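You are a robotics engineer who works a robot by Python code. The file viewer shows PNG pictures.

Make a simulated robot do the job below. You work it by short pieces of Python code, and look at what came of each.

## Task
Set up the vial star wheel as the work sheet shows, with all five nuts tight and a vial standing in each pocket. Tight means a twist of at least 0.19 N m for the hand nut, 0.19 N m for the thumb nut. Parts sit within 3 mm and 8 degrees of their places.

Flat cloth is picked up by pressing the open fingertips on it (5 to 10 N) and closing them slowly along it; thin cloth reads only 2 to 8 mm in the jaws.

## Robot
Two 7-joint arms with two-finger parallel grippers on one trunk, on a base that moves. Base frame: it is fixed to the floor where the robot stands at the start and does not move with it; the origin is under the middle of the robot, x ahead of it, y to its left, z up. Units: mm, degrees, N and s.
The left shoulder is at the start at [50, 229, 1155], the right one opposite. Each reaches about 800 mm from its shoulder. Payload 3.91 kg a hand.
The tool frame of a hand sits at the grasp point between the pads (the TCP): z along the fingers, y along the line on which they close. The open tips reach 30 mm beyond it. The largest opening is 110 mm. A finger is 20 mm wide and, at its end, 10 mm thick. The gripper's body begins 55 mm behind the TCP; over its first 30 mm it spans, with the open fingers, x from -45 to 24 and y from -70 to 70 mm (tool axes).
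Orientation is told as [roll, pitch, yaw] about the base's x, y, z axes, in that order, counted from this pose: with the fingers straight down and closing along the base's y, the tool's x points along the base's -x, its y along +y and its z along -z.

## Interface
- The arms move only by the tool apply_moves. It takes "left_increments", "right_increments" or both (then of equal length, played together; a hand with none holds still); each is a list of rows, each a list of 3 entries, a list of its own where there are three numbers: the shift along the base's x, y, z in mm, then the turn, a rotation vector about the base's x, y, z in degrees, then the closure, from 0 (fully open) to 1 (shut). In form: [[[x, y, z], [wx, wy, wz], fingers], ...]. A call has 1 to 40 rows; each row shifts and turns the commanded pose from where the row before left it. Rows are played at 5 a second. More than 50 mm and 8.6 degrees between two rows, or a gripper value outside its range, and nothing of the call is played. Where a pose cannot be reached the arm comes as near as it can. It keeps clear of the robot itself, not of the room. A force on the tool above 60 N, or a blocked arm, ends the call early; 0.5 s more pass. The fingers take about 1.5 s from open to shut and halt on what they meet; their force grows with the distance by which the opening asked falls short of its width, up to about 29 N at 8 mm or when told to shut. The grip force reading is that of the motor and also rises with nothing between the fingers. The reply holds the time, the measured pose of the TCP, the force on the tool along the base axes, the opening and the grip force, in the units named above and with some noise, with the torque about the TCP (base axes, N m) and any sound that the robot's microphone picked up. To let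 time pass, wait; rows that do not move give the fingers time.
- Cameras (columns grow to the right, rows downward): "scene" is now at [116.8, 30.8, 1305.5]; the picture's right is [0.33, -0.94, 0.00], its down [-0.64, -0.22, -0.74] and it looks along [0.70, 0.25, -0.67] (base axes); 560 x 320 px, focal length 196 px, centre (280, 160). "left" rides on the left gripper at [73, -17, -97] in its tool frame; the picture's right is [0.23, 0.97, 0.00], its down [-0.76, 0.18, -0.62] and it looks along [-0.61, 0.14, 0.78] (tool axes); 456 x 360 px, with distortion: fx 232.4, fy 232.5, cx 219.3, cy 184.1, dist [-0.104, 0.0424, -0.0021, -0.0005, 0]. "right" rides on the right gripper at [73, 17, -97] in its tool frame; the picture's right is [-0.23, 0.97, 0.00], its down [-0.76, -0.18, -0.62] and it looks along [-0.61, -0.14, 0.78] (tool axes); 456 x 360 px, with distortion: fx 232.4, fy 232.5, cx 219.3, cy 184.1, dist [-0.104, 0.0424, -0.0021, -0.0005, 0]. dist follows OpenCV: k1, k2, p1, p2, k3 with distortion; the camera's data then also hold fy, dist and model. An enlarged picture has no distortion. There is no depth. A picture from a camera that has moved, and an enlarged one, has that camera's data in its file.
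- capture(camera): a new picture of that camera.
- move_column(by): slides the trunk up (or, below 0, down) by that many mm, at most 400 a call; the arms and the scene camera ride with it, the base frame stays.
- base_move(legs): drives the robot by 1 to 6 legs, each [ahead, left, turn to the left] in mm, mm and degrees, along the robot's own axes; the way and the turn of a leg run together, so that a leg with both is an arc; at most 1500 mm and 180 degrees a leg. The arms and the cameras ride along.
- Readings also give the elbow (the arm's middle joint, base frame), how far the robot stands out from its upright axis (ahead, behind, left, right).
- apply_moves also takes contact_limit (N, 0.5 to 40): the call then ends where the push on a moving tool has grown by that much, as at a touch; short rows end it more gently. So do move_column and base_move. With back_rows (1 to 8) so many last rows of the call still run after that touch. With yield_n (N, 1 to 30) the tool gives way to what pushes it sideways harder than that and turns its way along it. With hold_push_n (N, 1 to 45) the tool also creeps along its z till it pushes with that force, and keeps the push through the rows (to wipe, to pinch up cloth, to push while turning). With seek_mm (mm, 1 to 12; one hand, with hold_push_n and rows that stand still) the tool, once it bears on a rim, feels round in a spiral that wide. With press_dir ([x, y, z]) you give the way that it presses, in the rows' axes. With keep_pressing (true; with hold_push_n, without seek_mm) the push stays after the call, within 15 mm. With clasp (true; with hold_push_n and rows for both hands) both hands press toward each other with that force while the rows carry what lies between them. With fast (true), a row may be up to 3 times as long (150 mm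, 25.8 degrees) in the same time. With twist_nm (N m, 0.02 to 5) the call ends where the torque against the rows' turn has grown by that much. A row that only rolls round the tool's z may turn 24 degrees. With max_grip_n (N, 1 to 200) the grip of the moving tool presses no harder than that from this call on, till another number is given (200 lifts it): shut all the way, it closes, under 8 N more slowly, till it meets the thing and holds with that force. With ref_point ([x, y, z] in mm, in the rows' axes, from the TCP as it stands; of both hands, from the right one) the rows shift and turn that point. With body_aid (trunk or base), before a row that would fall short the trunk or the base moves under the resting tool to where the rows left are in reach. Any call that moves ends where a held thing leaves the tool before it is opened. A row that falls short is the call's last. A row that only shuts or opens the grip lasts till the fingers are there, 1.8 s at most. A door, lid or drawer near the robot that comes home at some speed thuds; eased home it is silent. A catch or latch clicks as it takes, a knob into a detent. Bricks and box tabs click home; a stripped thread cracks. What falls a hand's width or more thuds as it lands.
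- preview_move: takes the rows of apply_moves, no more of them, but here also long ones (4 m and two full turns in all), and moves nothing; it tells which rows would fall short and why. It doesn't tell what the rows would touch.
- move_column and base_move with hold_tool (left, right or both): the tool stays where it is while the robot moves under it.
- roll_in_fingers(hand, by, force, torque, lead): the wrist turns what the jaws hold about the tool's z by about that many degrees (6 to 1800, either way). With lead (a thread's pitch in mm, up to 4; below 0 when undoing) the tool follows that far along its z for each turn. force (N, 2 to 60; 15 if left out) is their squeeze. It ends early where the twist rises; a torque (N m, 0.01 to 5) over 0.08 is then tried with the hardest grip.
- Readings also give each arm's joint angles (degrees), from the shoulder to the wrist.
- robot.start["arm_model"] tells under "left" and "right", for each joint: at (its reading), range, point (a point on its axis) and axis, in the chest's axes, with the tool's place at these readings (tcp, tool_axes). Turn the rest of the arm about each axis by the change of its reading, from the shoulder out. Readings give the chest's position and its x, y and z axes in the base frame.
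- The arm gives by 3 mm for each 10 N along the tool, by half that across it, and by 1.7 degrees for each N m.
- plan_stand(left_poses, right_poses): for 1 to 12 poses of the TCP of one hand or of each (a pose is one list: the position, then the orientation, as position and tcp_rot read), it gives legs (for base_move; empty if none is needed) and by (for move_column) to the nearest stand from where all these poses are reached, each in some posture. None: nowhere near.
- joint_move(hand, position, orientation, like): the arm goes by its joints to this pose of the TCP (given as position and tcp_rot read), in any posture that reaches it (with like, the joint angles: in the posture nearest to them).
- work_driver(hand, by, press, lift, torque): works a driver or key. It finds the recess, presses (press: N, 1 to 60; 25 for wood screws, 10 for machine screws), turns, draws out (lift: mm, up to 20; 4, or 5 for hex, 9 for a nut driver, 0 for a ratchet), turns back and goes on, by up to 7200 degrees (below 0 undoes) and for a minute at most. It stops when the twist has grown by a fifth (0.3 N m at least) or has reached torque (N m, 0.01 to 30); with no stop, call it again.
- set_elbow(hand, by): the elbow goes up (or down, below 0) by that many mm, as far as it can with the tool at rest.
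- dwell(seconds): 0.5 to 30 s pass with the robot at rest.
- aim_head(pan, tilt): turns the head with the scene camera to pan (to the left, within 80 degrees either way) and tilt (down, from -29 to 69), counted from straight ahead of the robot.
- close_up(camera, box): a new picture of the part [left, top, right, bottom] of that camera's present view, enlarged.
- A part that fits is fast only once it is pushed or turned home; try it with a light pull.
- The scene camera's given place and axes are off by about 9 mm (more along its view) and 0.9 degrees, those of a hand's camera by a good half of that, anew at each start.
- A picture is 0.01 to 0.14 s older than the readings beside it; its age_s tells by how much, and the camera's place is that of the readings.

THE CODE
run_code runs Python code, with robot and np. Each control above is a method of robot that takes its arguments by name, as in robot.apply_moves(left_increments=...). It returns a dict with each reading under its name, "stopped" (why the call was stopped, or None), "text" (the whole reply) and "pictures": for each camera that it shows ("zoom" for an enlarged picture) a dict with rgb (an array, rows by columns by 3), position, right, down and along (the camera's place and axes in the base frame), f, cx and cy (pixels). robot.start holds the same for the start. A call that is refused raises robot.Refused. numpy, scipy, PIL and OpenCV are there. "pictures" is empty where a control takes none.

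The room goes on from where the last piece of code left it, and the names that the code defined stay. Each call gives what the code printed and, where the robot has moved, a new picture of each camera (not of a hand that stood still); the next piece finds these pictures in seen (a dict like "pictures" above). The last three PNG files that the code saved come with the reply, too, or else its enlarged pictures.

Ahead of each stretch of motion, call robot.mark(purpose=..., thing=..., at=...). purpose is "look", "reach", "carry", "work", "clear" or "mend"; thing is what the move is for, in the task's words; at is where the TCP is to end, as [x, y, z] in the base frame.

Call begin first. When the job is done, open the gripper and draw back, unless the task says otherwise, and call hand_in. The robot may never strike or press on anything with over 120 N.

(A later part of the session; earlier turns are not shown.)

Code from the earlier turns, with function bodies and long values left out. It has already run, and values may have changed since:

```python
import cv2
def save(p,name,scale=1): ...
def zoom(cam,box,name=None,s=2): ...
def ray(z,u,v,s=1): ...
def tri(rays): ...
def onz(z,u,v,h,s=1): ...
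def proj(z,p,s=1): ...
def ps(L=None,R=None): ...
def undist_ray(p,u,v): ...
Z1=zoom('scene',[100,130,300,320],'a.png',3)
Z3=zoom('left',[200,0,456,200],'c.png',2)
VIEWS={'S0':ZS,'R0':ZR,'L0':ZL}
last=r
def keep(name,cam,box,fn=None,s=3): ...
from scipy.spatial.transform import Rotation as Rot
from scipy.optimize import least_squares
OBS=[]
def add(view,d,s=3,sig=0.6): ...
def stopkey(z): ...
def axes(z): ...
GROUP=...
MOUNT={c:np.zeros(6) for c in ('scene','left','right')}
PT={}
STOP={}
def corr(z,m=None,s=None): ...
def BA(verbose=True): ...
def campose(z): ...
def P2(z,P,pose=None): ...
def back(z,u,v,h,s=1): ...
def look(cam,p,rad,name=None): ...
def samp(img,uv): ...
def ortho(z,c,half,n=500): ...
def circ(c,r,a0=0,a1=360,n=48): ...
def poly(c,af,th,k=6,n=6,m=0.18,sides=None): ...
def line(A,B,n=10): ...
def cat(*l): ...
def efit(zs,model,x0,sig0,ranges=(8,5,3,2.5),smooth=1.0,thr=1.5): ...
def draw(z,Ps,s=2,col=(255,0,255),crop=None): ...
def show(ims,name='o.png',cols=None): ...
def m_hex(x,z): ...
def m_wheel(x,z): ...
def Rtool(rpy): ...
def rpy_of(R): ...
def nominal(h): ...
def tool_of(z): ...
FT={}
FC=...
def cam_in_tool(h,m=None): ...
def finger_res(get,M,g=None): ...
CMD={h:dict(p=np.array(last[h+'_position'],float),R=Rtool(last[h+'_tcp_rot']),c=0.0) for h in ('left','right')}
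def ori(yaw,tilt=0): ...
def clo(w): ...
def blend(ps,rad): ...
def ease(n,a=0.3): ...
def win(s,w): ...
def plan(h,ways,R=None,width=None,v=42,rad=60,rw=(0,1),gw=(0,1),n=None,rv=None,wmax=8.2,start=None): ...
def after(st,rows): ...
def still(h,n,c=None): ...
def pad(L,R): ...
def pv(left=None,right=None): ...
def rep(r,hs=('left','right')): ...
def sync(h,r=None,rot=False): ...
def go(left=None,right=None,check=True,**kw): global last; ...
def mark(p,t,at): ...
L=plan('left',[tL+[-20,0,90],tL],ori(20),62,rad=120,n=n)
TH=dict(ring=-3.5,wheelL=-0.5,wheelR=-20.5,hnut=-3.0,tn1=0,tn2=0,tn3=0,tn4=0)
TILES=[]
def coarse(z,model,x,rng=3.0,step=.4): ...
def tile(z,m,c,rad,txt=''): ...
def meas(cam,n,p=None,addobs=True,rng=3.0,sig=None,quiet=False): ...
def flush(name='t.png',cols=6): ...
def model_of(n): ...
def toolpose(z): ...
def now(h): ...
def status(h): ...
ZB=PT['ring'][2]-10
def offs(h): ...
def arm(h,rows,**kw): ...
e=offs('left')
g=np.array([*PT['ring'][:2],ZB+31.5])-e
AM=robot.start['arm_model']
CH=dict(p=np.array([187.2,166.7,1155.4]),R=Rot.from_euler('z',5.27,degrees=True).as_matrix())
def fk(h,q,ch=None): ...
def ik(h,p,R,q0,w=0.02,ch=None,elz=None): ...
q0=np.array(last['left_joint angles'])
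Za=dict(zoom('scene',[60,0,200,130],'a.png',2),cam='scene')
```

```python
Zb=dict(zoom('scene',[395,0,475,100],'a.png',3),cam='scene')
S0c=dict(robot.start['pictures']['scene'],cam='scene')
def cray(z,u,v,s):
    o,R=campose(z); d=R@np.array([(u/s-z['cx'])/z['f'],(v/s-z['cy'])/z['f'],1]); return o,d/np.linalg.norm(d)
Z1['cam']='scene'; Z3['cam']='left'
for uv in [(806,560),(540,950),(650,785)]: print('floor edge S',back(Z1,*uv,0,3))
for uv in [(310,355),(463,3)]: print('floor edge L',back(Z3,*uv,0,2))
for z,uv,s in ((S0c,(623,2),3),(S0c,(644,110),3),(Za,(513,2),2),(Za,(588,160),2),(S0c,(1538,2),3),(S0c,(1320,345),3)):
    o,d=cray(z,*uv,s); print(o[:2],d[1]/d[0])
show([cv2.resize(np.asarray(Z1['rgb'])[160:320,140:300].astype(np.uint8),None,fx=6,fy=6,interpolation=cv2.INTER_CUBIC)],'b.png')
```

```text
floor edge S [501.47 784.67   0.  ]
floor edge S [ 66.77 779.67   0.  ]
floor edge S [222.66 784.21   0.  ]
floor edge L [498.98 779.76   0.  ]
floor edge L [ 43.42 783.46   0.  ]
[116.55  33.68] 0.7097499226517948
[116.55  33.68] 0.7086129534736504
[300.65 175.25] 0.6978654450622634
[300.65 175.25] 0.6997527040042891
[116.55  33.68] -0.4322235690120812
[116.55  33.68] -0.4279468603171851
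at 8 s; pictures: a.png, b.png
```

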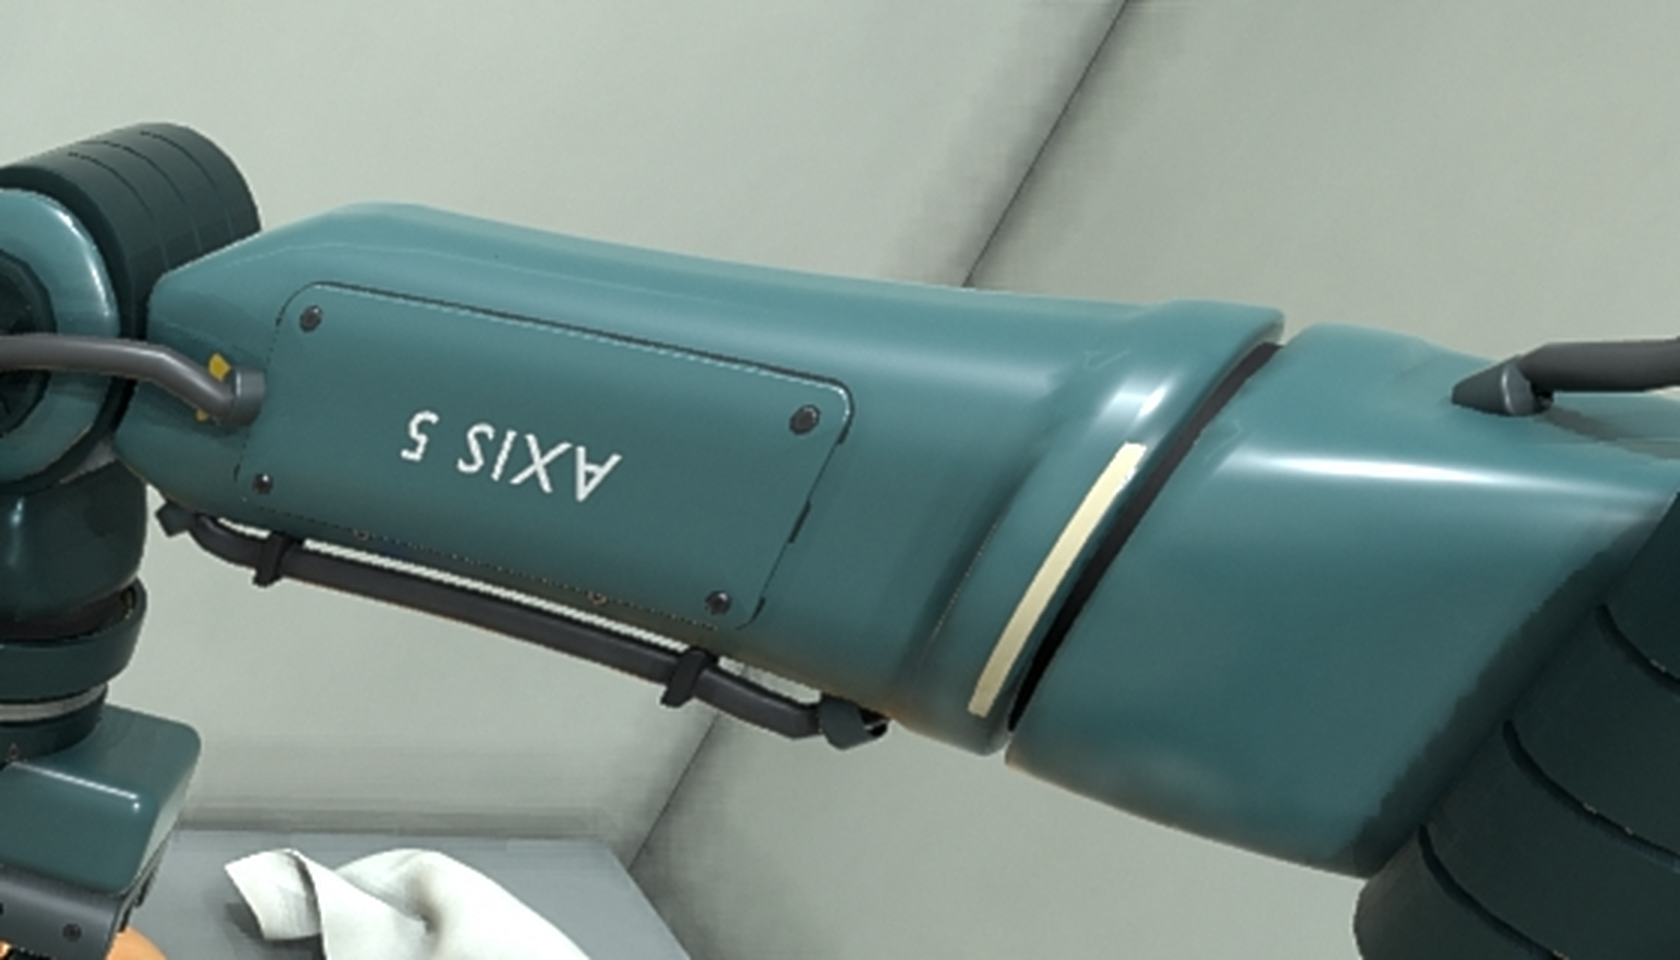

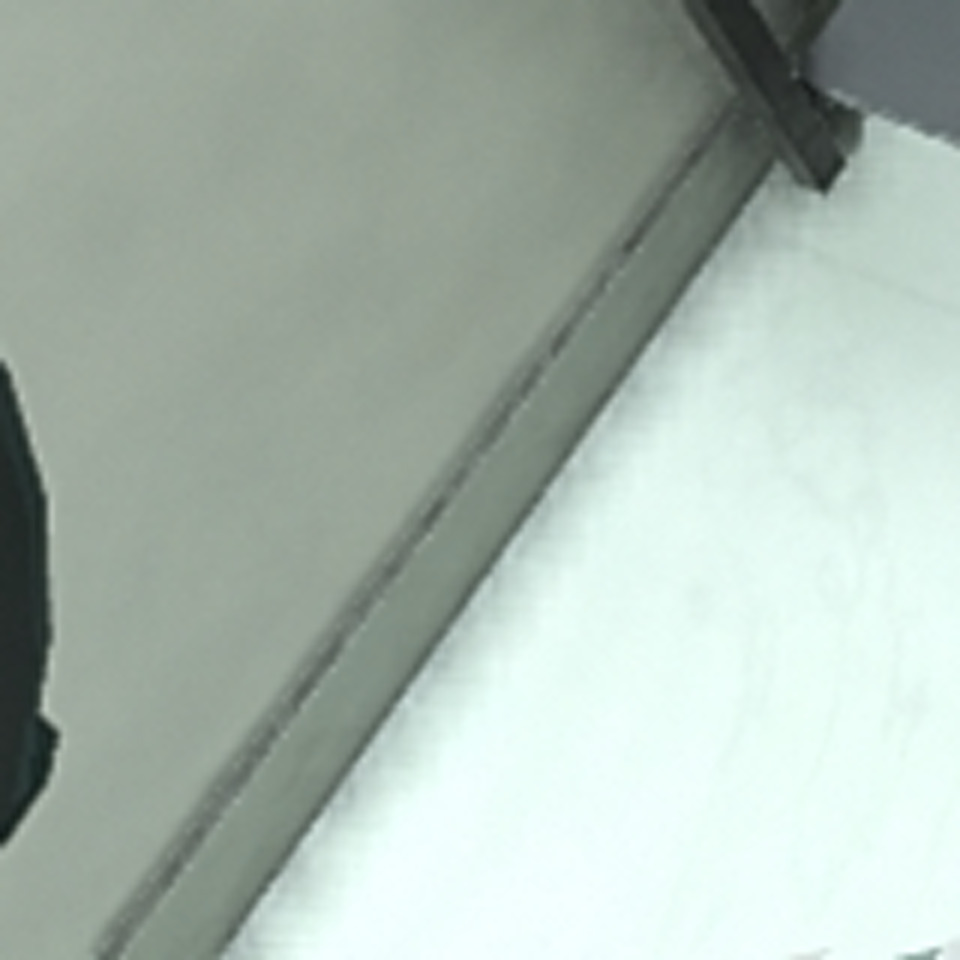

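```python
o1,d1=cray(S0c,1430,172,3); o2,d2=cray(Zb,880,430,3)
t=np.linalg.solve(np.c_[d1[:2],-d2[:2]],(o2-o1)[:2]); cr=(o1+d1*t[0])[:2]; print('right corner',cr,'left wall',33.68+.709*(cr[0]-116.55),175.25+.699*(cr[0]-300.65))
CH2=dict(p=np.array([184.6,138.7,1105.4]),R=CH['R'])
BOX=np.array([[x,y,z] for x in (-45,45) for y in (-80,80) for z in (-55,-110)]+[[x,y,32] for x in (-20,20) for y in (-35,35)]+[[95,y,-97] for y in (-40,40)])
def sweep(h,qa,qb,ch,n=25):
    P=[fk(h,qa+(qb-qa)*t,ch) for t in np.linspace(0,1,n)]
    H=np.array([p+BOX@R.T for p,R,_ in P]); W=np.array([a[2][5] for a in P]); T=np.array([a[0] for a in P])
    ab=T[-1]-T[0]; s=np.clip((T-T[0])@ab/(ab@ab),0,1); dev=np.linalg.norm(T-T[0]-s[:,None]*ab,axis=1).max()
    tilt=max(np.degrees(np.arccos(-a[1][2,2])) for a in P)
    return dict(ymax=round(max(H[...,1].max(),W[:,1].max()+60)),zmin=round(H[...,2].min()),xmin=round(H[...,0].min()),dev=round(dev),sink=round(min(T[0,2],T[-1,2])-T[:,2].min()),tilt=round(tilt),elby=round(max(a[2][3][1] for a in P)))
hv=np.array([607,200,1020.])
for via in ([450,500,1000],[450,450,1000],[420,470,1000],[480,480,1020],[400,420,1020],[500,520,1020]):
  for elz in (1130,1180,1230):
    qa,er=ik('left',np.array(via,float),ori(23),np.array([-30,110,40,120,-70,90,-110.]),ch=CH2,elz=elz)
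    for e2 in (1120,1190):
        q1,_=ik('left',hv,ori(23),np.array([90,10,-90,90,-80,95,-80.]),ch=CH2,elz=e2)
        print(via,elz,np.round(qa),round(er),e2,sweep('left',qa,q1,CH2))
```

```text
right corner [1165.58 -417.96] left wall 777.4443099008914 779.8380811293697
code27:10: RuntimeWarning: invalid value encountered in arccos
  tilt=max(np.degrees(np.arccos(-a[1][2,2])) for a in P)
Traceback (most recent call last):
  File "code27", line 18, in <module>
    print(via,elz,np.round(qa),round(er),e2,sweep('left',qa,q1,CH2))
                                            ~~~~~^^^^^^^^^^^^^^^^^^
  File "code27", line 11, in sweep
    return dict(ymax=round(max(H[...,1].max(),W[:,1].max()+60)),zmin=round(H[...,2].min()),xmin=round(H[...,0].min()),dev=round(dev),sink=round(min(T[0,2],T[-1,2])-T[:,2].min()),tilt=round(tilt),elby=round(max(a[2][3][1] for a in P)))
                                                                                                                                                                                       ~~~~~^^^^^^
ValueError: cannot convert float NaN to integer
at 8 s; pictures: none, as the robot has not moved
```

```python
CH2=dict(p=np.array([189.,133.,1105.4]),R=CH['R'])
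def sweep(h,qa,qb,ch,n=25):
    P=[fk(h,qa+(qb-qa)*t,ch) for t in np.linspace(0,1,n)]
    H=np.array([p+BOX@R.T for p,R,_ in P]); W=np.array([a[2][5] for a in P]); T=np.array([a[0] for a in P])
    ab=T[-1]-T[0]; s=np.clip((T-T[0])@ab/(ab@ab),0,1); dev=np.linalg.norm(T-T[0]-s[:,None]*ab,axis=1).max()
    tilt=max(np.degrees(np.arccos(min(1,-a[1][2,2]))) for a in P)
    return dict(ymax=round(max(H[...,1].max(),W[:,1].max()+60)),zmin=round(H[...,2].min()),xmin=round(H[...,0].min()),dev=round(dev),sink=round(min(T[0,2],T[-1,2])-T[:,2].min()),tilt=round(tilt),elby=round(max(a[2][3][1] for a in P)))
for via in ([470,470,1000],[440,440,1000],[480,440,1020],[500,500,1020],[540,480,1020]):
  for elz in (1130,1180,1230):
    qa,er=ik('left',np.array(via,float),ori(23),np.array([-30,110,40,120,-70,90,-110.]),ch=CH2,elz=elz)
    for e2 in (1120,1190):
        q1,_=ik('left',hv,ori(23),np.array([90,10,-90,90,-80,95,-80.]),ch=CH2,elz=e2)
        print(via,elz,np.round(qa),round(er),e2,sweep('left',qa,q1,CH2))
print(q1)
```

```text
[470, 470, 1000] 1130 [ -66.  100.   84.  132.  -75.  100. -110.] 0 1120 {'ymax': 666, 'zmin': 885, 'xmin': 363, 'dev': 87, 'sink': 68, 'tilt': 37, 'elby': 676}
[470, 470, 1000] 1130 [ -66.  100.   84.  132.  -75.  100. -110.] 0 1190 {'ymax': 655, 'zmin': 901, 'xmin': 365, 'dev': 69, 'sink': 50, 'tilt': 43, 'elby': 676}
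[470, 470, 1000] 1180 [ -25.  104.   39.  132.  -72.   91. -113.] 0 1120 {'ymax': 625, 'zmin': 905, 'xmin': 367, 'dev': 74, 'sink': 47, 'tilt': 32, 'elby': 676}
[470, 470, 1000] 1180 [ -25.  104.   39.  132.  -72.   91. -113.] 0 1190 {'ymax': 619, 'zmin': 917, 'xmin': 367, 'dev': 58, 'sink': 34, 'tilt': 38, 'elby': 676}
[470, 470, 1000] 1230 [ -10.  113.   19.  132.  -67.   81. -116.] 0 1120 {'ymax': 619, 'zmin': 911, 'xmin': 367, 'dev': 73, 'sink': 41, 'tilt': 30, 'elby': 676}
[470, 470, 1000] 1230 [ -10.  113.   19.  132.  -67.   81. -116.] 0 1190 {'ymax': 617, 'zmin': 922, 'xmin': 367, 'dev': 59, 'sink': 29, 'tilt': 36, 'elby': 676}
[440, 440, 1000] 1130 [ -66.  100.   86.  139.  -72.  100. -101.] 0 1120 {'ymax': 644, 'zmin': 898, 'xmin': 337, 'dev': 93, 'sink': 55, 'tilt': 38, 'elby': 676}
[440, 440, 1000] 1130 [ -66.  100.   86.  139.  -72.  100. -101.] 0 1190 {'ymax': 634, 'zmin': 915, 'xmin': 337, 'dev': 73, 'sink': 36, 'tilt': 44, 'elby': 676}
[440, 440, 1000] 1180 [ -26.  104.   43.  139.  -69.   91. -105.] 0 1120 {'ymax': 604, 'zmin': 918, 'xmin': 337, 'dev': 78, 'sink': 34, 'tilt': 33, 'elby': 676}
[440, 440, 1000] 1180 [ -26.  104.   43.  139.  -69.   91. -105.] 0 1190 {'ymax': 598, 'zmin': 931, 'xmin': 337, 'dev': 60, 'sink': 21, 'tilt': 38, 'elby': 676}
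[440, 440, 1000] 1230 [  -8.  113.   22.  139.  -65.   81. -109.] 0 1120 {'ymax': 595, 'zmin': 925, 'xmin': 337, 'dev': 78, 'sink': 27, 'tilt': 31, 'elby': 676}
[440, 440, 1000] 1230 [  -8.  113.   22.  139.  -65.   81. -109.] 0 1190 {'ymax': 592, 'zmin': 936, 'xmin': 337, 'dev': 61, 'sink': 15, 'tilt': 36, 'elby': 676}
[480, 440, 1020] 1130 [ -66.  107.   87.  130.  -72.  101. -104.] 0 1120 {'ymax': 669, 'zmin': 898, 'xmin': 372, 'dev': 112, 'sink': 75, 'tilt': 37, 'elby': 676}
[480, 440, 1020] 1130 [ -66.  107.   87.  130.  -72.  101. -104.] 0 1190 {'ymax': 659, 'zmin': 916, 'xmin': 376, 'dev': 90, 'sink': 55, 'tilt': 43, 'elby': 676}
[480, 440, 1020] 1180 [ -45.  108.   64.  130.  -69.   94. -106.] 0 1120 {'ymax': 649, 'zmin': 908, 'xmin': 377, 'dev': 90, 'sink': 64, 'tilt': 35, 'elby': 676}
[480, 440, 1020] 1180 [ -45.  108.   64.  130.  -69.   94. -106.] 0 1190 {'ymax': 641, 'zmin': 925, 'xmin': 377, 'dev': 72, 'sink': 46, 'tilt': 41, 'elby': 676}
[480, 440, 1020] 1230 [ -23.  115.   38.  130.  -64.   85. -110.] 0 1120 {'ymax': 633, 'zmin': 919, 'xmin': 377, 'dev': 84, 'sink': 53, 'tilt': 33, 'elby': 676}
[480, 440, 1020] 1230 [ -23.  115.   38.  130.  -64.   85. -110.] 0 1190 {'ymax': 629, 'zmin': 933, 'xmin': 377, 'dev': 68, 'sink': 37, 'tilt': 39, 'elby': 676}
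[500, 500, 1020] 1130 [ -66.  101.   85.  122.  -76.  103. -117.] 0 1120 {'ymax': 696, 'zmin': 881, 'xmin': 375, 'dev': 97, 'sink': 92, 'tilt': 37, 'elby': 676}
[500, 500, 1020] 1130 [ -66.  101.   85.  122.  -76.  103. -117.] 0 1190 {'ymax': 687, 'zmin': 898, 'xmin': 381, 'dev': 79, 'sink': 73, 'tilt': 43, 'elby': 676}
[500, 500, 1020] 1180 [ -31.  105.   45.  122.  -71.   95. -120.] 0 1120 {'ymax': 662, 'zmin': 899, 'xmin': 390, 'dev': 83, 'sink': 74, 'tilt': 33, 'elby': 676}
[500, 500, 1020] 1180 [ -31.  105.   45.  122.  -71.   95. -120.] 0 1190 {'ymax': 657, 'zmin': 913, 'xmin': 391, 'dev': 67, 'sink': 58, 'tilt': 39, 'elby': 676}
[500, 500, 1020] 1230 [ -13.  114.   23.  122.  -66.   85. -124.] 0 1120 {'ymax': 652, 'zmin': 906, 'xmin': 392, 'dev': 79, 'sink': 67, 'tilt': 31, 'elby': 676}
[500, 500, 1020] 1230 [ -13.  114.   23.  122.  -66.   85. -124.] 0 1190 {'ymax': 651, 'zmin': 918, 'xmin': 393, 'dev': 65, 'sink': 53, 'tilt': 37, 'elby': 676}
[540, 480, 1020] 1130 [ -66.  110.   82.  116.  -76.  100. -116.] 0 1120 {'ymax': 709, 'zmin': 878, 'xmin': 392, 'dev': 133, 'sink': 95, 'tilt': 36, 'elby': 676}
[540, 480, 1020] 1130 [ -66.  110.   82.  116.  -76.  100. -116.] 0 1190 {'ymax': 700, 'zmin': 895, 'xmin': 400, 'dev': 112, 'sink': 76, 'tilt': 42, 'elby': 676}
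[540, 480, 1020] 1180 [ -51.  111.   65.  116.  -73.   95. -117.] 0 1120 {'ymax': 696, 'zmin': 885, 'xmin': 403, 'dev': 114, 'sink': 89, 'tilt': 35, 'elby': 676}
[540, 480, 1020] 1180 [ -51.  111.   65.  116.  -73.   95. -117.] 0 1190 {'ymax': 689, 'zmin': 901, 'xmin': 410, 'dev': 96, 'sink': 71, 'tilt': 40, 'elby': 676}
[540, 480, 1020] 1230 [ -32.  118.   40.  116.  -67.   85. -121.] 0 1120 {'ymax': 682, 'zmin': 894, 'xmin': 415, 'dev': 94, 'sink': 79, 'tilt': 33, 'elby': 676}
[540, 480, 1020] 1230 [ -32.  118.   40.  116.  -67.   85. -121.] 0 1190 {'ymax': 679, 'zmin': 908, 'xmin': 416, 'dev': 80, 'sink': 63, 'tilt': 39, 'elby': 676}
[106.52  19.88 -90.99  96.59 -74.04  92.8  -85.3 ]
at 8 s; pictures: none, as the robot has not moved
```

```python
mark('reach','ring',g)
last=robot.move_column(by=-50)
for h in CMD: CMD[h]['p']=CMD[h]['p']+[0,0,-50]
rep(last); print(last['trunk travel left (down, up)'])
x=meas('left','ring'); meas('right','wheelR'); flush()
status('left'); status('right')
```

```text
left [686.6, 501.2, 887.4] [-0.1, -0.2, 20.1] err [ 0.82 -1.31 -1.36] [-0.03 -0.22  0.1 ] F [-1.1, -1.0, 0.1] T [-0.03, 0.01, 0.01] w 61.6 0.1 
   j [-61.3, 144.4, 36.9, 83.2, -59.0, 60.8, -136.9] elb [431.5, 591.3, 1216.0]
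right [781.7, 34.5, 904.4] [0.0, 0.0, -29.7] err [-0.31 -1.93  0.64] [0.  0.  0.3] F [-0.3, 0.7, 0.5] T [0.02, 0.01, 0.02] w 55.7 0.0 
   j [92.6, 27.7, -97.0, 66.1, -85.5, 85.8, -106.8] elb [551.9, -154.3, 1114.9]
t 9.0 chest [185.4, 167.3, 1104.6] 
[-325.0, 178.0]
left ring [686.07 502.85 844.95  -3.75  19.74  14.81] d [0.38 0.99] n=84/84 inl=80 med=0.23
right wheelR [796.74  42.96 853.18 -19.82  16.81  14.88] d [-0.36  0.92] n=82/84 inl=69 med=0.23

 left tool by camera [687.41 502.62 888.36] [ 0.03 -0.12 20.06] cmd [685.78 502.51 888.76] [ 0.  0. 20.] read [686.6, 501.2, 887.4] [-0.1, -0.2, 20.1]

 right tool by camera [781.72  34.25 904.21] [ -0.06   0.08 -29.8 ] cmd [782.01  36.43 903.76] [  0.   0. -30.] read [781.7, 34.5, 904.4] [0.0, 0.0, -29.7]
at 9 s; pictures: scene, right, left, t.png
```

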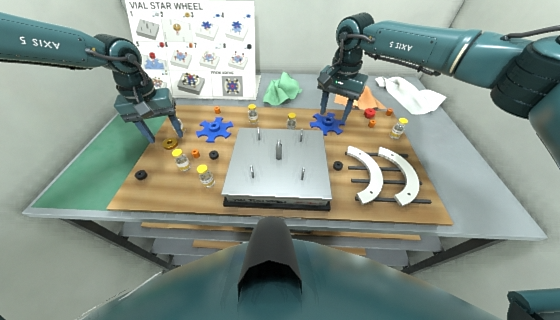

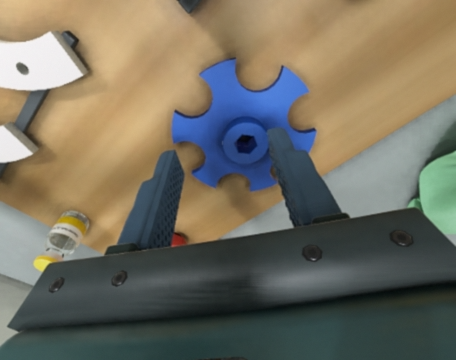

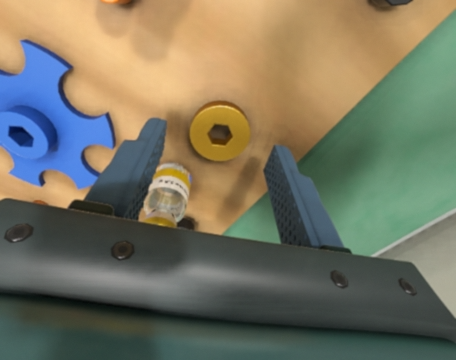

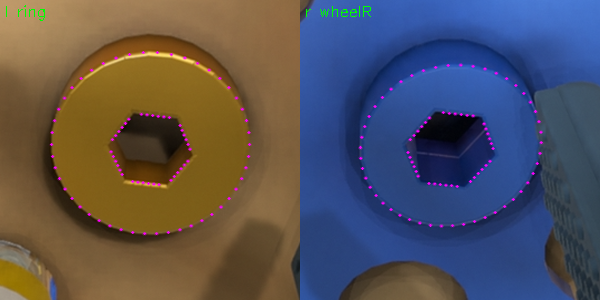

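```python
p,Rt=now('left'); d=np.array([x[0]-p[0],x[1]-p[1],0]); print(d)
g=CMD['left']['p']+d; g[2]=ZB+30
mark('reach','ring',g)
arm('left',plan('left',[g+[0,0,5]],width=52,n=2))
rows=[[[0,0,-1.5],[0,0,0],CMD['left']['c']]]*6+[[[0,0,1.2],[0,0,0],CMD['left']['c']]]
r=arm('left',rows,contact_limit=3,back_rows=1)
print(r['text'])
status('left')
```

```text
[-1.34  0.23  0.  ]
preview 2 every row is in reach
left [685.1, 501.5, 869.3] [0.0, -0.1, 20.1] err [ 0.66 -1.24 -0.65] [ 0.03 -0.09  0.1 ] F [0.3, 0.2, -0.2] T [-0.01, 0.01, 0.02] w 52.0 0.0 
   j [-63.4, 144.6, 36.3, 83.2, -59.8, 58.5, -136.5] elb [436.1, 586.6, 1205.8]
t 9.8 chest [185.5, 167.3, 1104.6] ["left joints allow a turn about the tool's z of: [30.0, -310.0]"]
preview 7 every row is in reach
STOPPED: stopped in row 7 (left hand): the force on the tool changed by as much as was asked; the commanded pose now lies on the row's line, as far along as the tool got
left [684.9, 502.7, 861.1] [-0.1, -0.2, 20.0] err [ 0.46 -0.04 -1.05] [-0.03 -0.22 -0.  ] F [0.7, -0.7, 0.1] T [0.0, -0.02, -0.02] w 52.0 0.1 
   j [-64.2, 144.8, 36.1, 82.9, -60.0, 57.7, -136.6] elb [436.6, 591.4, 1201.9]
t 11.8 chest [185.5, 167.3, 1104.5] ["left joints allow a turn about the tool's z of: [30.0, -310.0]", "stopped in row 7 (left hand): the force on the tool changed by as much as was asked; the commanded pose now lies on the row's line, as far along as the tool got"]
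clock: 11.8
left_position: [684.9, 502.7, 861.1]
left_tcp_rot: [-0.1, -0.2, 20.0]
left_force: [0.7, -0.7, 0.1]
left_ft_torque: [0.0, -0.02, -0.02]
left_width: 52.0
left_finger_force: 0.1
left_joint angles: [-64.2, 144.8, 36.1, 82.9, -60.0, 57.7, -136.6]
left_elbow: [436.6, 591.4, 1201.9]
right_position: [781.7, 34.5, 903.9]
right_tcp_rot: [0.0, 0.1, -29.7]
right_force: [-0.1, -0.1, -1.3]
right_ft_torque: [-0.04, 0.01, -0.01]
right_width: 55.7
right_finger_force: 0.1
right_joint angles: [92.6, 27.7, -97.0, 66.1, -85.5, 85.8, -106.8]
right_elbow: [551.9, -154.3, 1114.9]
left joints allow a turn about the tool's z of: [30.0, -310.0]
trunk travel left (down, up): [-325.0, 178.0]
robot x, y, heading: [186.1, 166.1, 5.4]
stands out: [633.0, 295.0, 471.0, 422.0]
chest position: [185.5, 167.3, 1104.5]
chest axes: [[0.9958, 0.0918, 0.0], [-0.0918, 0.9958, 0.0], [0.0, 0.0, 1.0]]
head pan, tilt: [-3.0, 49.9]
stopped in row 7 (left hand): the force on the tool changed by as much as was asked; the commanded pose now lies on the row's line, as far along as the tool got

 left tool by camera [685.79 501.92 861.14] [-0.15 -0.07 19.99] cmd [684.44 502.74 862.15] [ 0.  0. 20.] read [684.9, 502.7, 861.1] [-0.1, -0.2, 20.0]
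at 12 s; pictures: scene, left
```

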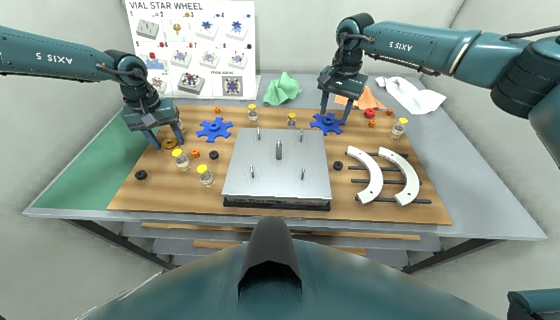

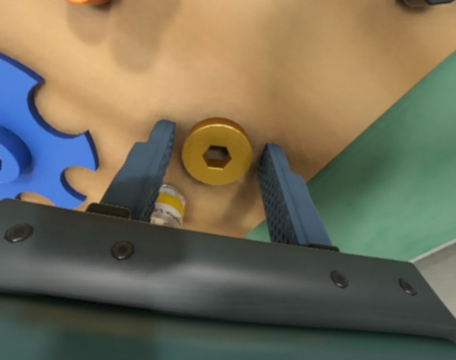

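```python
x=meas('left','ring'); z=meas.z
def facing(z,c):
    o,_=campose(z); return np.degrees(np.arctan2(o[1]-c[1],o[0]-c[0]))
def m_bot(y,z,c,R):
    a=facing(z,c); return circ([c[0],c[1],c[2]-y[0]],R,a-55,a+55,20)
ims=[]
for cam,n,R,h in (('left','ring',20,10),('scene','ring',20,10),('scene','sp1',9,19),('scene','sp3',9,19)):
    c=meas(cam,n,addobs=False,quiet=True); z=meas.z; Rr=c[4] if n=='ring' else c[3]
    y=efit(z,lambda y,z:m_bot(y,z,c,Rr),[h],[3],ranges=(5,3,2)); print(cam,n,c,y,efit.info); TILES.pop(); TILES.append(tile(z,m_bot(y,z,c,Rr),c[:3]-[0,0,h/2],R*1.3+8))
flush()
z=look('left',[686,502,840],45); show([draw(z,[],2)],'a.png')
```

```text
left ring [685.29 500.78 844.95  -3.6   19.61  14.62] d [-0.4  -1.08] n=83/84 inl=78 med=0.14
left ring [685.29 500.78 844.95  -3.63  19.61  14.62] [9.66] n=20/20 inl=20 med=0.14
scene ring [684.39 501.64 844.95  -2.73  19.97  14.3 ] [9.44] n=20/20 inl=20 med=0.13
scene sp1 [645.31 414.54 853.12   8.9    3.32] [17.68] n=20/20 inl=20 med=0.13
scene sp3 [794.53 -96.18 853.13   8.97   3.24] [17.9] n=20/20 inl=20 med=0.19
at 12 s; pictures: t.png, a.png
```

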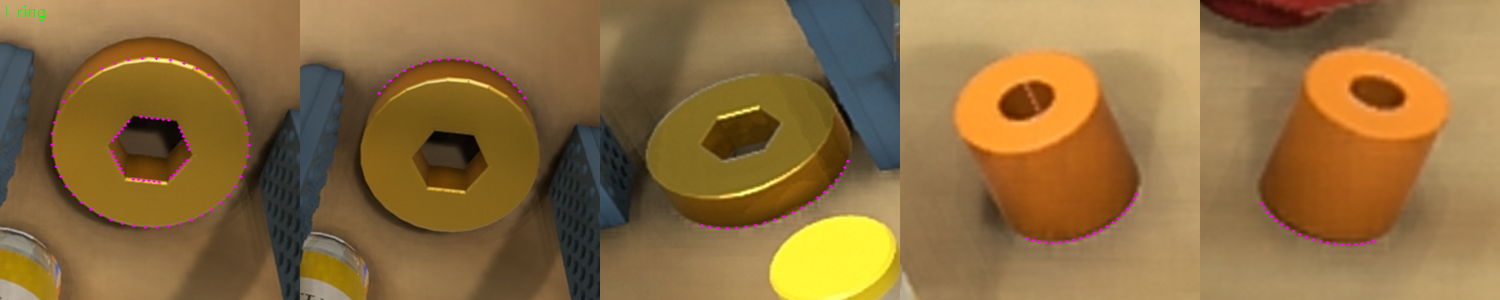

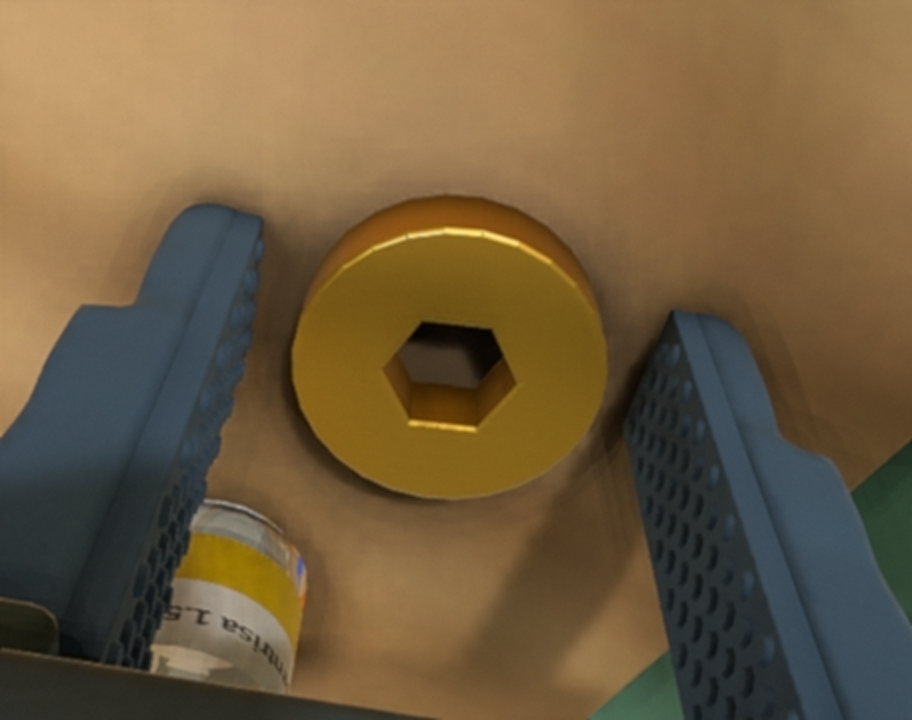

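```python
FOBS=[]  # (view, sy, sx, opening, u, v)
for (h,sy),c in FC.items():
    for sx,uv in zip((1,-1),c): FOBS.append((FT[h,sy],sy,sx,110.,uv[0]/2,uv[1]/2))
for sy,sx,uv in ((-1,1,(263,217)),(1,1,(673,311)),(1,-1,(624,431))): FOBS.append((z,sy,sx,52.,uv[0]/2,uv[1]/2))
FGv=np.array([9.8,1.0,30.])
OFFO=[]  # observations of rim points: (view, point, offset, u, v, sigma)
def addrim(vn,n,x,Rfit,Rtrue,sig=.8):
    z=VIEWS[vn]
    for a in range(0,360,90):
        e=np.array([np.cos(np.radians(a)),np.sin(np.radians(a)),0]); u,v=P2(z,x[:3]+e*Rfit)[0]; OFFO.append((vn,n,e*Rtrue,u,v,sig*z['f']/1400*2))
vn=[o[0] for o in OBS if o[1]=='ring'][-1]; addrim(vn,'ring',x,x[4],20.0)
ZCON=[('ring',10,860.5,0.5)]
def BA(verbose=1):
    global FGv
    allo=[(o[0],o[1],np.zeros(3),o[2],o[3],o[4]) for o in OBS]+OFFO
    names=sorted({o[1] for o in allo}); cams=['scene','left','right']; sl=[]; sk={}
    for v in sorted({o[0] for o in allo}):
        z=VIEWS[v]; key=None
        for k2,(c,p,a) in enumerate(sl):
            if c==z['cam'] and np.linalg.norm(p-z['position'])<0.35 and np.linalg.norm(a-z['along'])<.002: key=k2
        if key is None: sl.append((z['cam'],np.array(z['position']),np.array(z['along']))); key=len(sl)-1
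        sk[v]=key
    ns=len(sl); s0=np.zeros((ns,6))
    for v,k in sk.items():
        if v in STOP: s0[k]=STOP[v]
    x0=np.concatenate([MOUNT[c] for c in cams]+[FGv,s0.ravel()]+[PT[n] for n in names]); idx={n:i for i,n in enumerate(names)}
    I=np.array([idx[o[1]] for o in allo]); OF=np.array([o[2] for o in allo]); UV=np.array([o[3:5] for o in allo]); SG=np.array([o[5] for o in allo])
    K=np.array([sk[o[0]] for o in allo]); C=np.array([cams.index(VIEWS[o[0]]['cam']) for o in allo]); AX={v:axes(VIEWS[v]) for v in sk}
    R0=np.array([AX[o[0]] for o in allo]); O0=np.array([VIEWS[o[0]]['position'] for o in allo]); IN=np.array([[VIEWS[o[0]][k] for k in ('f','cx','cy')] for o in allo])
    def res(x,split=False):
        M=x[:18].reshape(3,6); fg=x[18:21]; S=x[21:21+6*ns].reshape(ns,6); P=x[21+6*ns:].reshape(-1,3); d=M[C]+S[K]
        q=np.einsum('ni,nij->nj',P[I]+OF-O0,R0)-d[:,:3]; q=Rot.from_rotvec(np.radians(d[:,3:])).inv().apply(q)
        e=(IN[:,1:]+IN[:,:1]*q[:,:2]/q[:,2:]-UV)/SG[:,None]
        ct={h:cam_in_tool(h,M[i+1]) for i,h in enumerate(('left','right'))}
        fe=np.array([P2(z,[sx*fg[0],sy*(w/2+fg[1]),fg[2]],ct[z['cam']])[0]-[u,v] for z,sy,sx,w,u,v in FOBS])/1.5
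        if split: return e,fe
        out=[e.ravel(),fe.ravel(),M[0]/[5,5,8,.55,.55,.55],(M[1:]/[3,3,5,.35,.35,.35]).ravel(),(S/[.6,.6,.6,.07,.07,.07]).ravel(),(fg-[10,.8,30])/[.5,1,1]]
        for g in GROUP.values():
            g=[idx[n] for n in g if n in idx]
            if len(g)>1: out.append((P[g,2]-P[g,2].mean())/0.1)
        for n,hh,tz,sd in ZCON: out.append([(P[idx[n],2]-hh-(tz-fg[2]))/sd])
        G=lambda n:P[idx[n]]
        out.append([(G('sp1')[2]-G('ring')[2]-8)/.2,(G('wheelL')[2]-G('ring')[2]-8)/.2])
        st=np.array([G(n) for n in GROUP['st']]); out.append((st[0]+st[3]-st[1]-st[2])[:2]/.1); out.append((st.mean(0)-G('shaft_top'))[:2]/.1)
        out.append([(np.linalg.norm(st[0]-st[3])-np.linalg.norm(st[1]-st[2]))/.1])
        return np.concatenate(out)
    s=least_squares(res,x0,loss='soft_l1',f_scale=2.0,x_scale='jac',max_nfev=30); x=s.x; sd=np.sqrt(np.diag(np.linalg.inv(s.jac.T@s.jac)))
    for i,c in enumerate(cams): MOUNT[c]=x[6*i:6*i+6]
    FGv=x[18:21]
    for v in sk: STOP[v]=x[21+6*sk[v]:27+6*sk[v]]
    for n in names: PT[n]=x[21+6*ns+3*idx[n]:][:3]
    if verbose:
        print('cost %.1f'%s.cost,len(s.fun)-len(x),'finger',FGv,sd[18:21])
        for i,c in enumerate(cams): print(c,MOUNT[c],sd[6*i:6*i+6])
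        e,fe=res(x,True); w=np.argsort(-np.linalg.norm(e,axis=1))[:4]; print([(allo[i][0],allo[i][1],np.round(e[i],1).tolist()) for i in w],'finger rms %.2f'%np.sqrt((fe**2).mean()))
        print('stop rms',np.sqrt((x[21:21+6*ns].reshape(ns,6)**2).mean(0)))
        if verbose>1: print('; '.join('%s %s'%(n,PT[n]) for n in names))
BA(2); p,Rt=status('left'); print('ring in tool',Rt.T@(PT['ring']-p))
```

```text
cost 52.2 313 finger [ 9.68  0.75 29.59] [0.08 0.22 0.96]
scene [-2.4   4.24  6.72  0.08  0.21 -0.12] [0.94 1.17 1.12 0.09 0.08 0.07]
left [ 0.47  2.37  7.87  0.27  0.12 -0.48] [0.27 0.65 0.93 0.1  0.09 0.07]
right [-3.13 -0.32  0.59  0.33  0.12  0.22] [0.24 0.66 0.93 0.1  0.08 0.06]
[('L0', 'plateFL', [-0.7, 3.0]), ('R0', 'tn2', [-1.7, 1.7]), ('S0', 'shaft_top', [-0.1, -2.2]), ('R0', 'plateFR', [-0.0, 2.0])] finger rms 0.43
stop rms [0.32 0.36 0.43 0.03 0.02 0.04]
g1a [542.3  -26.63 845.78]; g1b [661.41 -27.62 845.79]; g2a [ 541.42 -111.59  845.78]; g2b [ 660.7  -112.69  845.78]; hnut [840.86 -98.02 855.71]; plateBL [713.58 302.09 879.27]; plateBR [711.62  72.82 879.27]; plateFL [504.36 303.21 879.27]; plateFR [503.17  74.85 879.28]; ring [687.61 502.81 841.21]; shaft_top [608.24 188.28 940.01]; sp1 [648.13 415.42 849.23]; sp2 [845.46 405.02 849.23]; sp3 [796.64 -97.06 849.23]; sp4 [ 859.92 -171.08  849.24]; studBL_top [668.17 241.51 919.69]; studBR_top [667.36 134.18 919.69]; studFL_top [549.11 242.41 919.69]; studFR_top [548.3  135.07 919.69]; tn1 [571.35 526.04 847.71]; tn2 [643.89 364.15 847.72]; tn3 [620.38  36.8  847.71]; tn4 [786.42 526.05 847.71]; vial1 [561.18 357.24 890.27]; vial2 [606.83 431.03 890.27]; vial3 [742.35 494.13 890.26]; vial4 [800.63 277.09 890.27]; vial5 [762.48 156.88 890.27]; vial6 [ 752.08 -154.37  890.25]; wheelL [756.45 391.56 849.29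]; wheelR [798.9   41.61 849.31]

 left tool by camera [685.76 502.55 861.7 ] [-0.14 -0.08 20.  ] cmd [684.44 502.74 862.15] [ 0.  0. 20.] read [684.9, 502.7, 861.1] [-0.1, -0.2, 20.0]
ring in tool [-1.8  -0.34 20.49]
at 12 s; pictures: none, as the robot has not moved
```

```python
ZB=PT['ring'][2]-10
mark('reach','ring',CMD['left']['p'])
arm('left',still('left',1,1.0),check=False)
def inhand(h,n,guess,tilt=0,zfix=True):
    """fit the held part (top centre guess in tool axes); gives tool-frame centre, base-frame centre, fit"""
    p,Rt=now(h); x=meas(h,n,p=p+Rt@np.array(guess,float),addobs=False); c=Rt.T@(x[:3]-p); print('   in tool',c); return c,x
c_ring,x=inhand('left','ring',[-1.8,0,20.5]); flush()
p0=CMD['left']['p']; via=np.array([465,505,1025.])
L=plan('left',[p0+[0,0,125],via],ori(23.2),rad=80,rw=(.3,1)); pv(L)
```

```text
left [684.9, 502.6, 861.1] [-0.1, -0.2, 20.0] err [ 0.46 -0.14 -1.05] [-0.03 -0.22 -0.  ] F [-0.1, 0.2, -0.3] T [0.0, 0.02, -0.03] w 41.5 28.8 
   j [-64.2, 144.8, 36.1, 82.9, -60.0, 57.7, -136.5] elb [436.6, 591.4, 1201.9]
t 12.8 chest [185.5, 167.3, 1104.6] ["left joints allow a turn about the tool's z of: [30.0, -310.0]"]
left ring [687.51 503.07 841.2   -3.58  19.97  14.89] d [-0.   -0.04] n=84/84 inl=77 med=0.14
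   in tool [-1.78 -0.03 20.5 ]
preview 11 every row is in reach
at 13 s; pictures: scene, left, t.png
```

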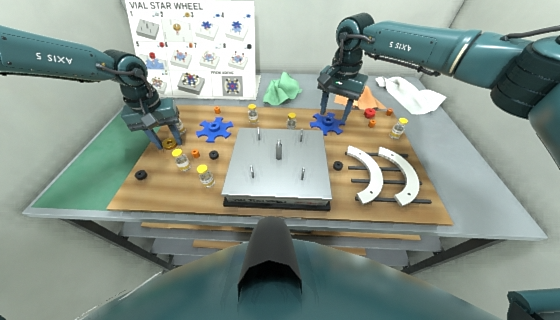

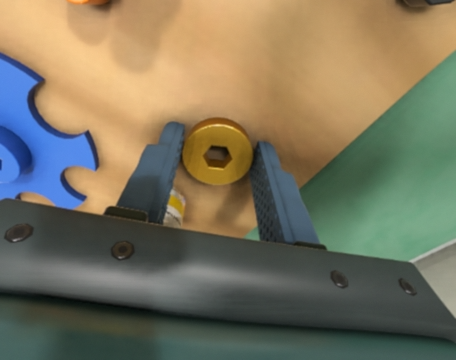

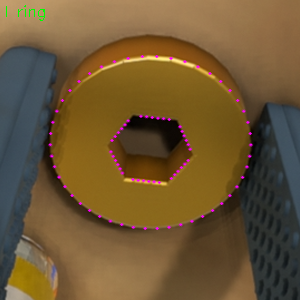

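```python
hv=np.array([*PT['shaft_top'][:2],PT['shaft_top'][2]+50+30.5])
mark('carry','ring',hv)
arm('left',plan('left',[p0+[0,0,80],p0+[-50,0,135]],ori(21),rad=60,rw=(.3,1)))
b0=dict(last)
last=robot.base_move(legs=[[-2,-33,0]])
for h in CMD: print(h,np.array(last[h+'_position'])-b0[h+'_position'],np.array(last[h+'_tcp_rot'])-b0[h+'_tcp_rot'])
print(last['robot x, y, heading'],last['chest position'],last['chest axes'],last['stopped'])
dy=np.mean([np.array(last[h+'_position'])-b0[h+'_position'] for h in CMD],0); dy[2]=0
dth=np.mean([last[h+'_tcp_rot'][2]-b0[h+'_tcp_rot'][2] for h in CMD])
for h in CMD: CMD[h]['p']=CMD[h]['p']+dy; CMD[h]['R']=Rot.from_euler('z',dth,degrees=True).as_matrix()@CMD[h]['R']
rep(last)
via=np.array([455,460,1025.])
L=plan('left',[via],ori(23.2)); pv(L)
```

```text
preview 5 every row is in reach
left [632.0, 501.9, 997.4] [-0.2, 0.0, 21.0] err [-2.44 -0.84  0.25] [-0.19 -0.07  0.  ] F [0.0, 0.3, -1.1] T [0.0, 0.0, 0.0] w 41.5 28.7 
   j [-41.9, 137.8, 35.5, 95.9, -56.6, 71.9, -132.8] elb [368.8, 612.8, 1269.7]
t 14.2 chest [185.5, 167.3, 1104.5] ["left joints allow a turn about the tool's z of: [40.0, -310.0]"]
left [  2.2 -33.   -0.2] [0.1 0.  0. ]
right [  0.  -32.    0.3] [0. 0. 0.]
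[186.7, 130.7, 5.3] [186.9, 133.4, 1103.5] [[0.9958, 0.0917, 0.0], [-0.0917, 0.9958, 0.0003], [0.0, -0.0003, 1.0]] None
left [634.2, 468.9, 997.2] [-0.1, 0.0, 21.0] err [-1.34 -1.34  0.05] [-0.09 -0.04  0.  ] F [0.1, 0.9, -1.3] T [0.01, -0.03, 0.02] w 41.5 28.8 
   j [-42.0, 137.8, 35.5, 95.7, -56.6, 71.9, -132.9] elb [369.7, 577.2, 1271.1]
right [781.8, 2.3, 903.6] [0.0, 0.1, -29.7] err [-1.31 -1.63 -0.16] [0.05 0.09 0.3 ] F [-0.2, -0.9, -0.2] T [0.0, -0.01, 0.0] w 55.7 0.1 
   j [92.6, 27.7, -97.0, 66.1, -85.5, 85.8, -106.8] elb [551.2, -190.5, 1114.5]
t 15.4 chest [186.9, 133.4, 1103.5] 
preview 6 every row is in reach
at 15 s; pictures: scene, right, left
```

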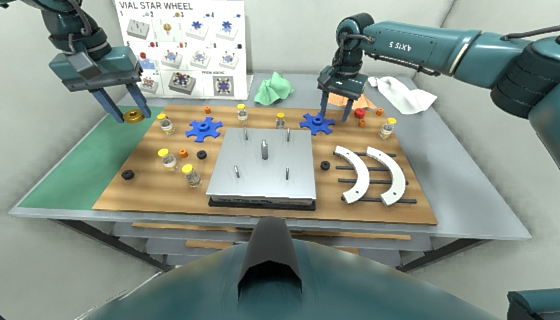

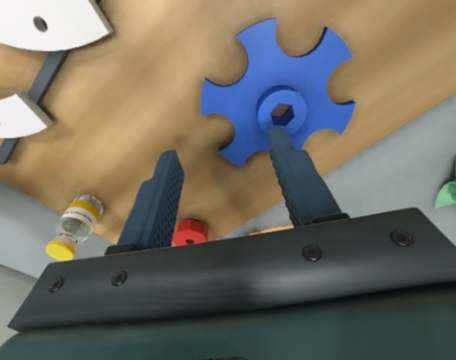

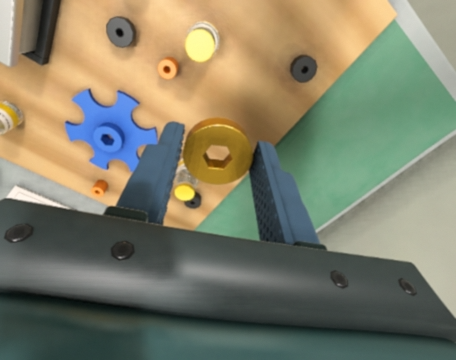

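```python
for n in ('tn1','tn2','sp1','vial2','wheelL','sp2','vial3'): meas('left',n,quiet=True)
for n in ('wheelR','hnut','g1b'): meas('right',n,quiet=True)
for n in ('wheelL','hnut','sp1','sp2','sp3','sp4','tn1','tn2','tn3','vial1','vial6','g1a','g1b','g2a','g2b','shaft_top','studFL_top','studFR_top'): meas('scene',n,rng=1.6,quiet=True)
flush(cols=7); BA(1)
CH['p']=np.array([187.2,132.8,1104.6])
mark('carry','ring',hv)
arm('left',L)
qa=np.array(last['left_joint angles']); print(last['stands out'])
for hz in (1020,1040):
  for e2 in (1120,1160,1200):
    t=np.array([600,205,hz]); q1,_=ik('left',t,ori(23.2),np.array([90,10,-90,90,-80,95,-80.]),elz=e2)
    print(hz,e2,np.round(q1),sweep('left',qa,q1,CH))
```

```text
cost 83.2 369 finger [ 9.67  0.69 29.57] [0.08 0.21 0.96]
scene [-2.6   3.74  6.88  0.05  0.21 -0.09] [0.8  1.01 1.02 0.08 0.07 0.06]
left [ 0.4   2.28  8.03  0.25  0.14 -0.46] [0.24 0.64 0.91 0.09 0.08 0.07]
right [-3.11 -0.21  0.69  0.37  0.11  0.24] [0.24 0.65 0.91 0.09 0.07 0.06]
[('v69_scene_studFL_top', 'studFL_top', [-8.1, -4.7]), ('L0', 'plateFL', [-0.7, 3.0]), ('R0', 'tn2', [-1.9, 1.9]), ('S0', 'shaft_top', [-0.2, -2.4])] finger rms 0.46
stop rms [0.34 0.42 0.41 0.03 0.03 0.04]
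preview 6 every row is in reach
left [454.7, 457.1, 1025.6] [-0.2, 0.1, 22.9] err [-0.3 -2.9  0.6] [-0.22  0.01 -0.3 ] F [-0.4, -0.4, -0.5] T [0.01, -0.03, 0.02] w 41.5 29.0 
   j [-5.8, 114.2, 22.2, 133.4, -61.9, 84.2, -114.3] elb [221.2, 650.2, 1235.8]
t 17.1 chest [187.0, 133.5, 1103.5] ["left joints allow a turn about the tool's z of: [60.0, -300.0]"]
[633.0, 295.0, 582.0, 421.0]
1020 1120 [ 92.  19. -73.  98. -86. 107. -82.] {'ymax': 613, 'zmin': 932, 'xmin': 351, 'dev': 76, 'sink': 40, 'tilt': 30, 'elby': 676}
1020 1160 [100.  21. -83.  98. -79.  99. -83.] {'ymax': 611, 'zmin': 940, 'xmin': 351, 'dev': 67, 'sink': 32, 'tilt': 34, 'elby': 676}
1020 1200 [109.  21. -94.  98. -72.  91. -85.] {'ymax': 610, 'zmin': 946, 'xmin': 351, 'dev': 58, 'sink': 24, 'tilt': 37, 'elby': 676}
1040 1120 [ 92.  18. -69.  97. -86. 111. -82.] {'ymax': 615, 'zmin': 940, 'xmin': 351, 'dev': 78, 'sink': 38, 'tilt': 30, 'elby': 676}
1040 1160 [100.  20. -79.  97. -79. 103. -83.] {'ymax': 614, 'zmin': 946, 'xmin': 351, 'dev': 69, 'sink': 31, 'tilt': 33, 'elby': 676}
1040 1200 [109.  21. -90.  97. -72.  95. -85.] {'ymax': 612, 'zmin': 952, 'xmin': 351, 'dev': 61, 'sink': 24, 'tilt': 37, 'elby': 676}
at 17 s; pictures: scene, left
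```

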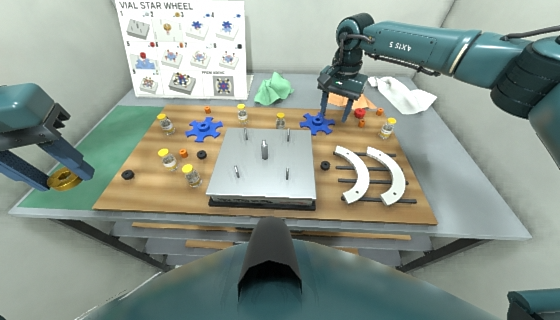

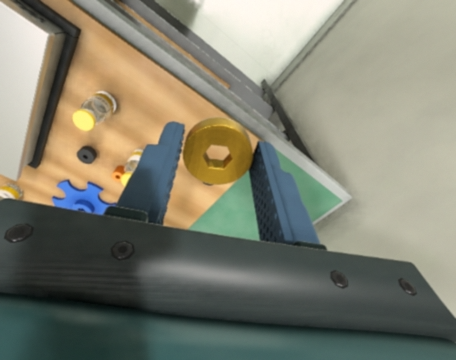

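```python
OBS[:]=[o for o in OBS if o[0]!='v69_scene_studFL_top']
Rg=ori(23.2); t=np.array([*PT['shaft_top'][:2],1026.])-Rg@[c_ring[0],c_ring[1],0]
q1,er=ik('left',t,Rg,np.array([105,20,-90,97,-75,95,-85.]),elz=1190); print(t,q1,sweep('left',qa,q1,CH))
for s in np.linspace(0,1,9):
    p,R,_=fk('left',qa+(q1-qa)*s); H=p+BOX@R.T; print(np.round(p),np.round(H[np.argmin(H[:,2])]))
mark('carry','ring',t)
last=robot.joint_move(hand='left',position=[float(a) for a in t],orientation=[0,0,23.2],like=[float(a) for a in q1])
CMD['left']['p']=t.copy(); CMD['left']['R']=Rg.copy(); rep(last,['left']); print(last['stands out'])
```

```text
[ 606.52  187.74 1026.  ] [106.42  17.63 -89.72  94.56 -73.96  93.93 -84.56] {'ymax': 614, 'zmin': 945, 'xmin': 351, 'dev': 67, 'sink': 31, 'tilt': 38, 'elby': 676}
[ 454.  456. 1026.] [459. 496. 994.]
[ 469.  479. 1022.] [468. 512. 983.]
[ 491.  479. 1009.] [487. 503. 964.]
[521. 452. 998.] [515. 468. 949.]
[553. 402. 995.] [546. 414. 945.]
[ 578.  338. 1001.] [571. 351. 952.]
[ 591.  273. 1011.] [586. 293. 963.]
[ 598.  220. 1019.] [597. 249. 976.]
[ 607.  188. 1026.] [602. 148. 994.]
Traceback (most recent call last):
  File "code36", line 8, in <module>
    last=robot.joint_move(hand='left',position=[float(a) for a in t],orientation=[0,0,23.2],like=[float(a) for a in q1])
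Refused: it found no way there; nothing moved
at 17 s; pictures: scene
```

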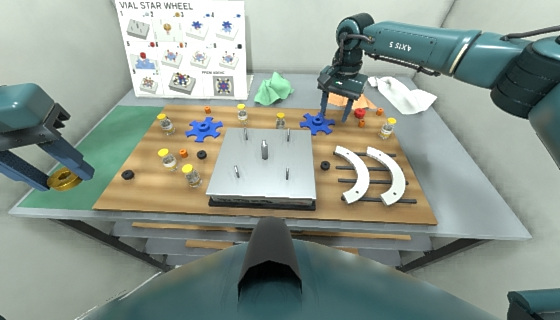

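```python
done=False
for t,elz in (([607,188,1060],1190),([590,260,1060],1180),([560,340,1050],1160),([520,400,1040],1140),([490,440,1025],1115)):
    t=np.array(t,float); q1,er=ik('left',t,Rg,np.array([95,35,-80,110,-78,100,-95.]),elz=elz); s=sweep('left',qa,q1,CH); print(t,np.round(q1),round(er,1),s)
    if er>1 or s['zmin']<935 or s['ymax']>700: continue
    try:
        last=robot.joint_move(hand='left',position=[float(a) for a in t],orientation=[0,0,23.2],like=[float(a) for a in q1])
        CMD['left']['p']=t.copy(); CMD['left']['R']=Rg.copy(); rep(last,['left']); print(last['stands out']); done=True; break
    except robot.Refused as e: print('refused',e)
```

```text
[ 607.  188. 1060.] [106.  17. -83.  92. -74. 101. -85.] 0.0 {'ymax': 620, 'zmin': 955, 'xmin': 351, 'dev': 72, 'sink': 21, 'tilt': 37, 'elby': 676}
refused it found no way there; nothing moved
[ 590.  260. 1060.] [105.  30. -82. 102. -74. 102. -87.] 0.0 {'ymax': 609, 'zmin': 960, 'xmin': 351, 'dev': 54, 'sink': 18, 'tilt': 31, 'elby': 676}
refused it found no way there; nothing moved
[ 560.  340. 1050.] [103.  46. -79. 113. -73. 104. -92.] 0.0 {'ymax': 600, 'zmin': 963, 'xmin': 350, 'dev': 37, 'sink': 17, 'tilt': 24, 'elby': 676}
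refused it found no way there; nothing moved
[ 520.  400. 1040.] [100.  60. -76. 122. -73. 106. -97.] 0.0 {'ymax': 598, 'zmin': 968, 'xmin': 346, 'dev': 32, 'sink': 15, 'tilt': 17, 'elby': 676}
refused it found no way there; nothing moved
[ 490.  440. 1025.] [  91.   70.  -67.  128.  -74.  108. -102.] 0.0 {'ymax': 599, 'zmin': 970, 'xmin': 340, 'dev': 38, 'sink': 16, 'tilt': 11, 'elby': 676}
refused it found no way there; nothing moved
at 17 s; pictures: scene
```

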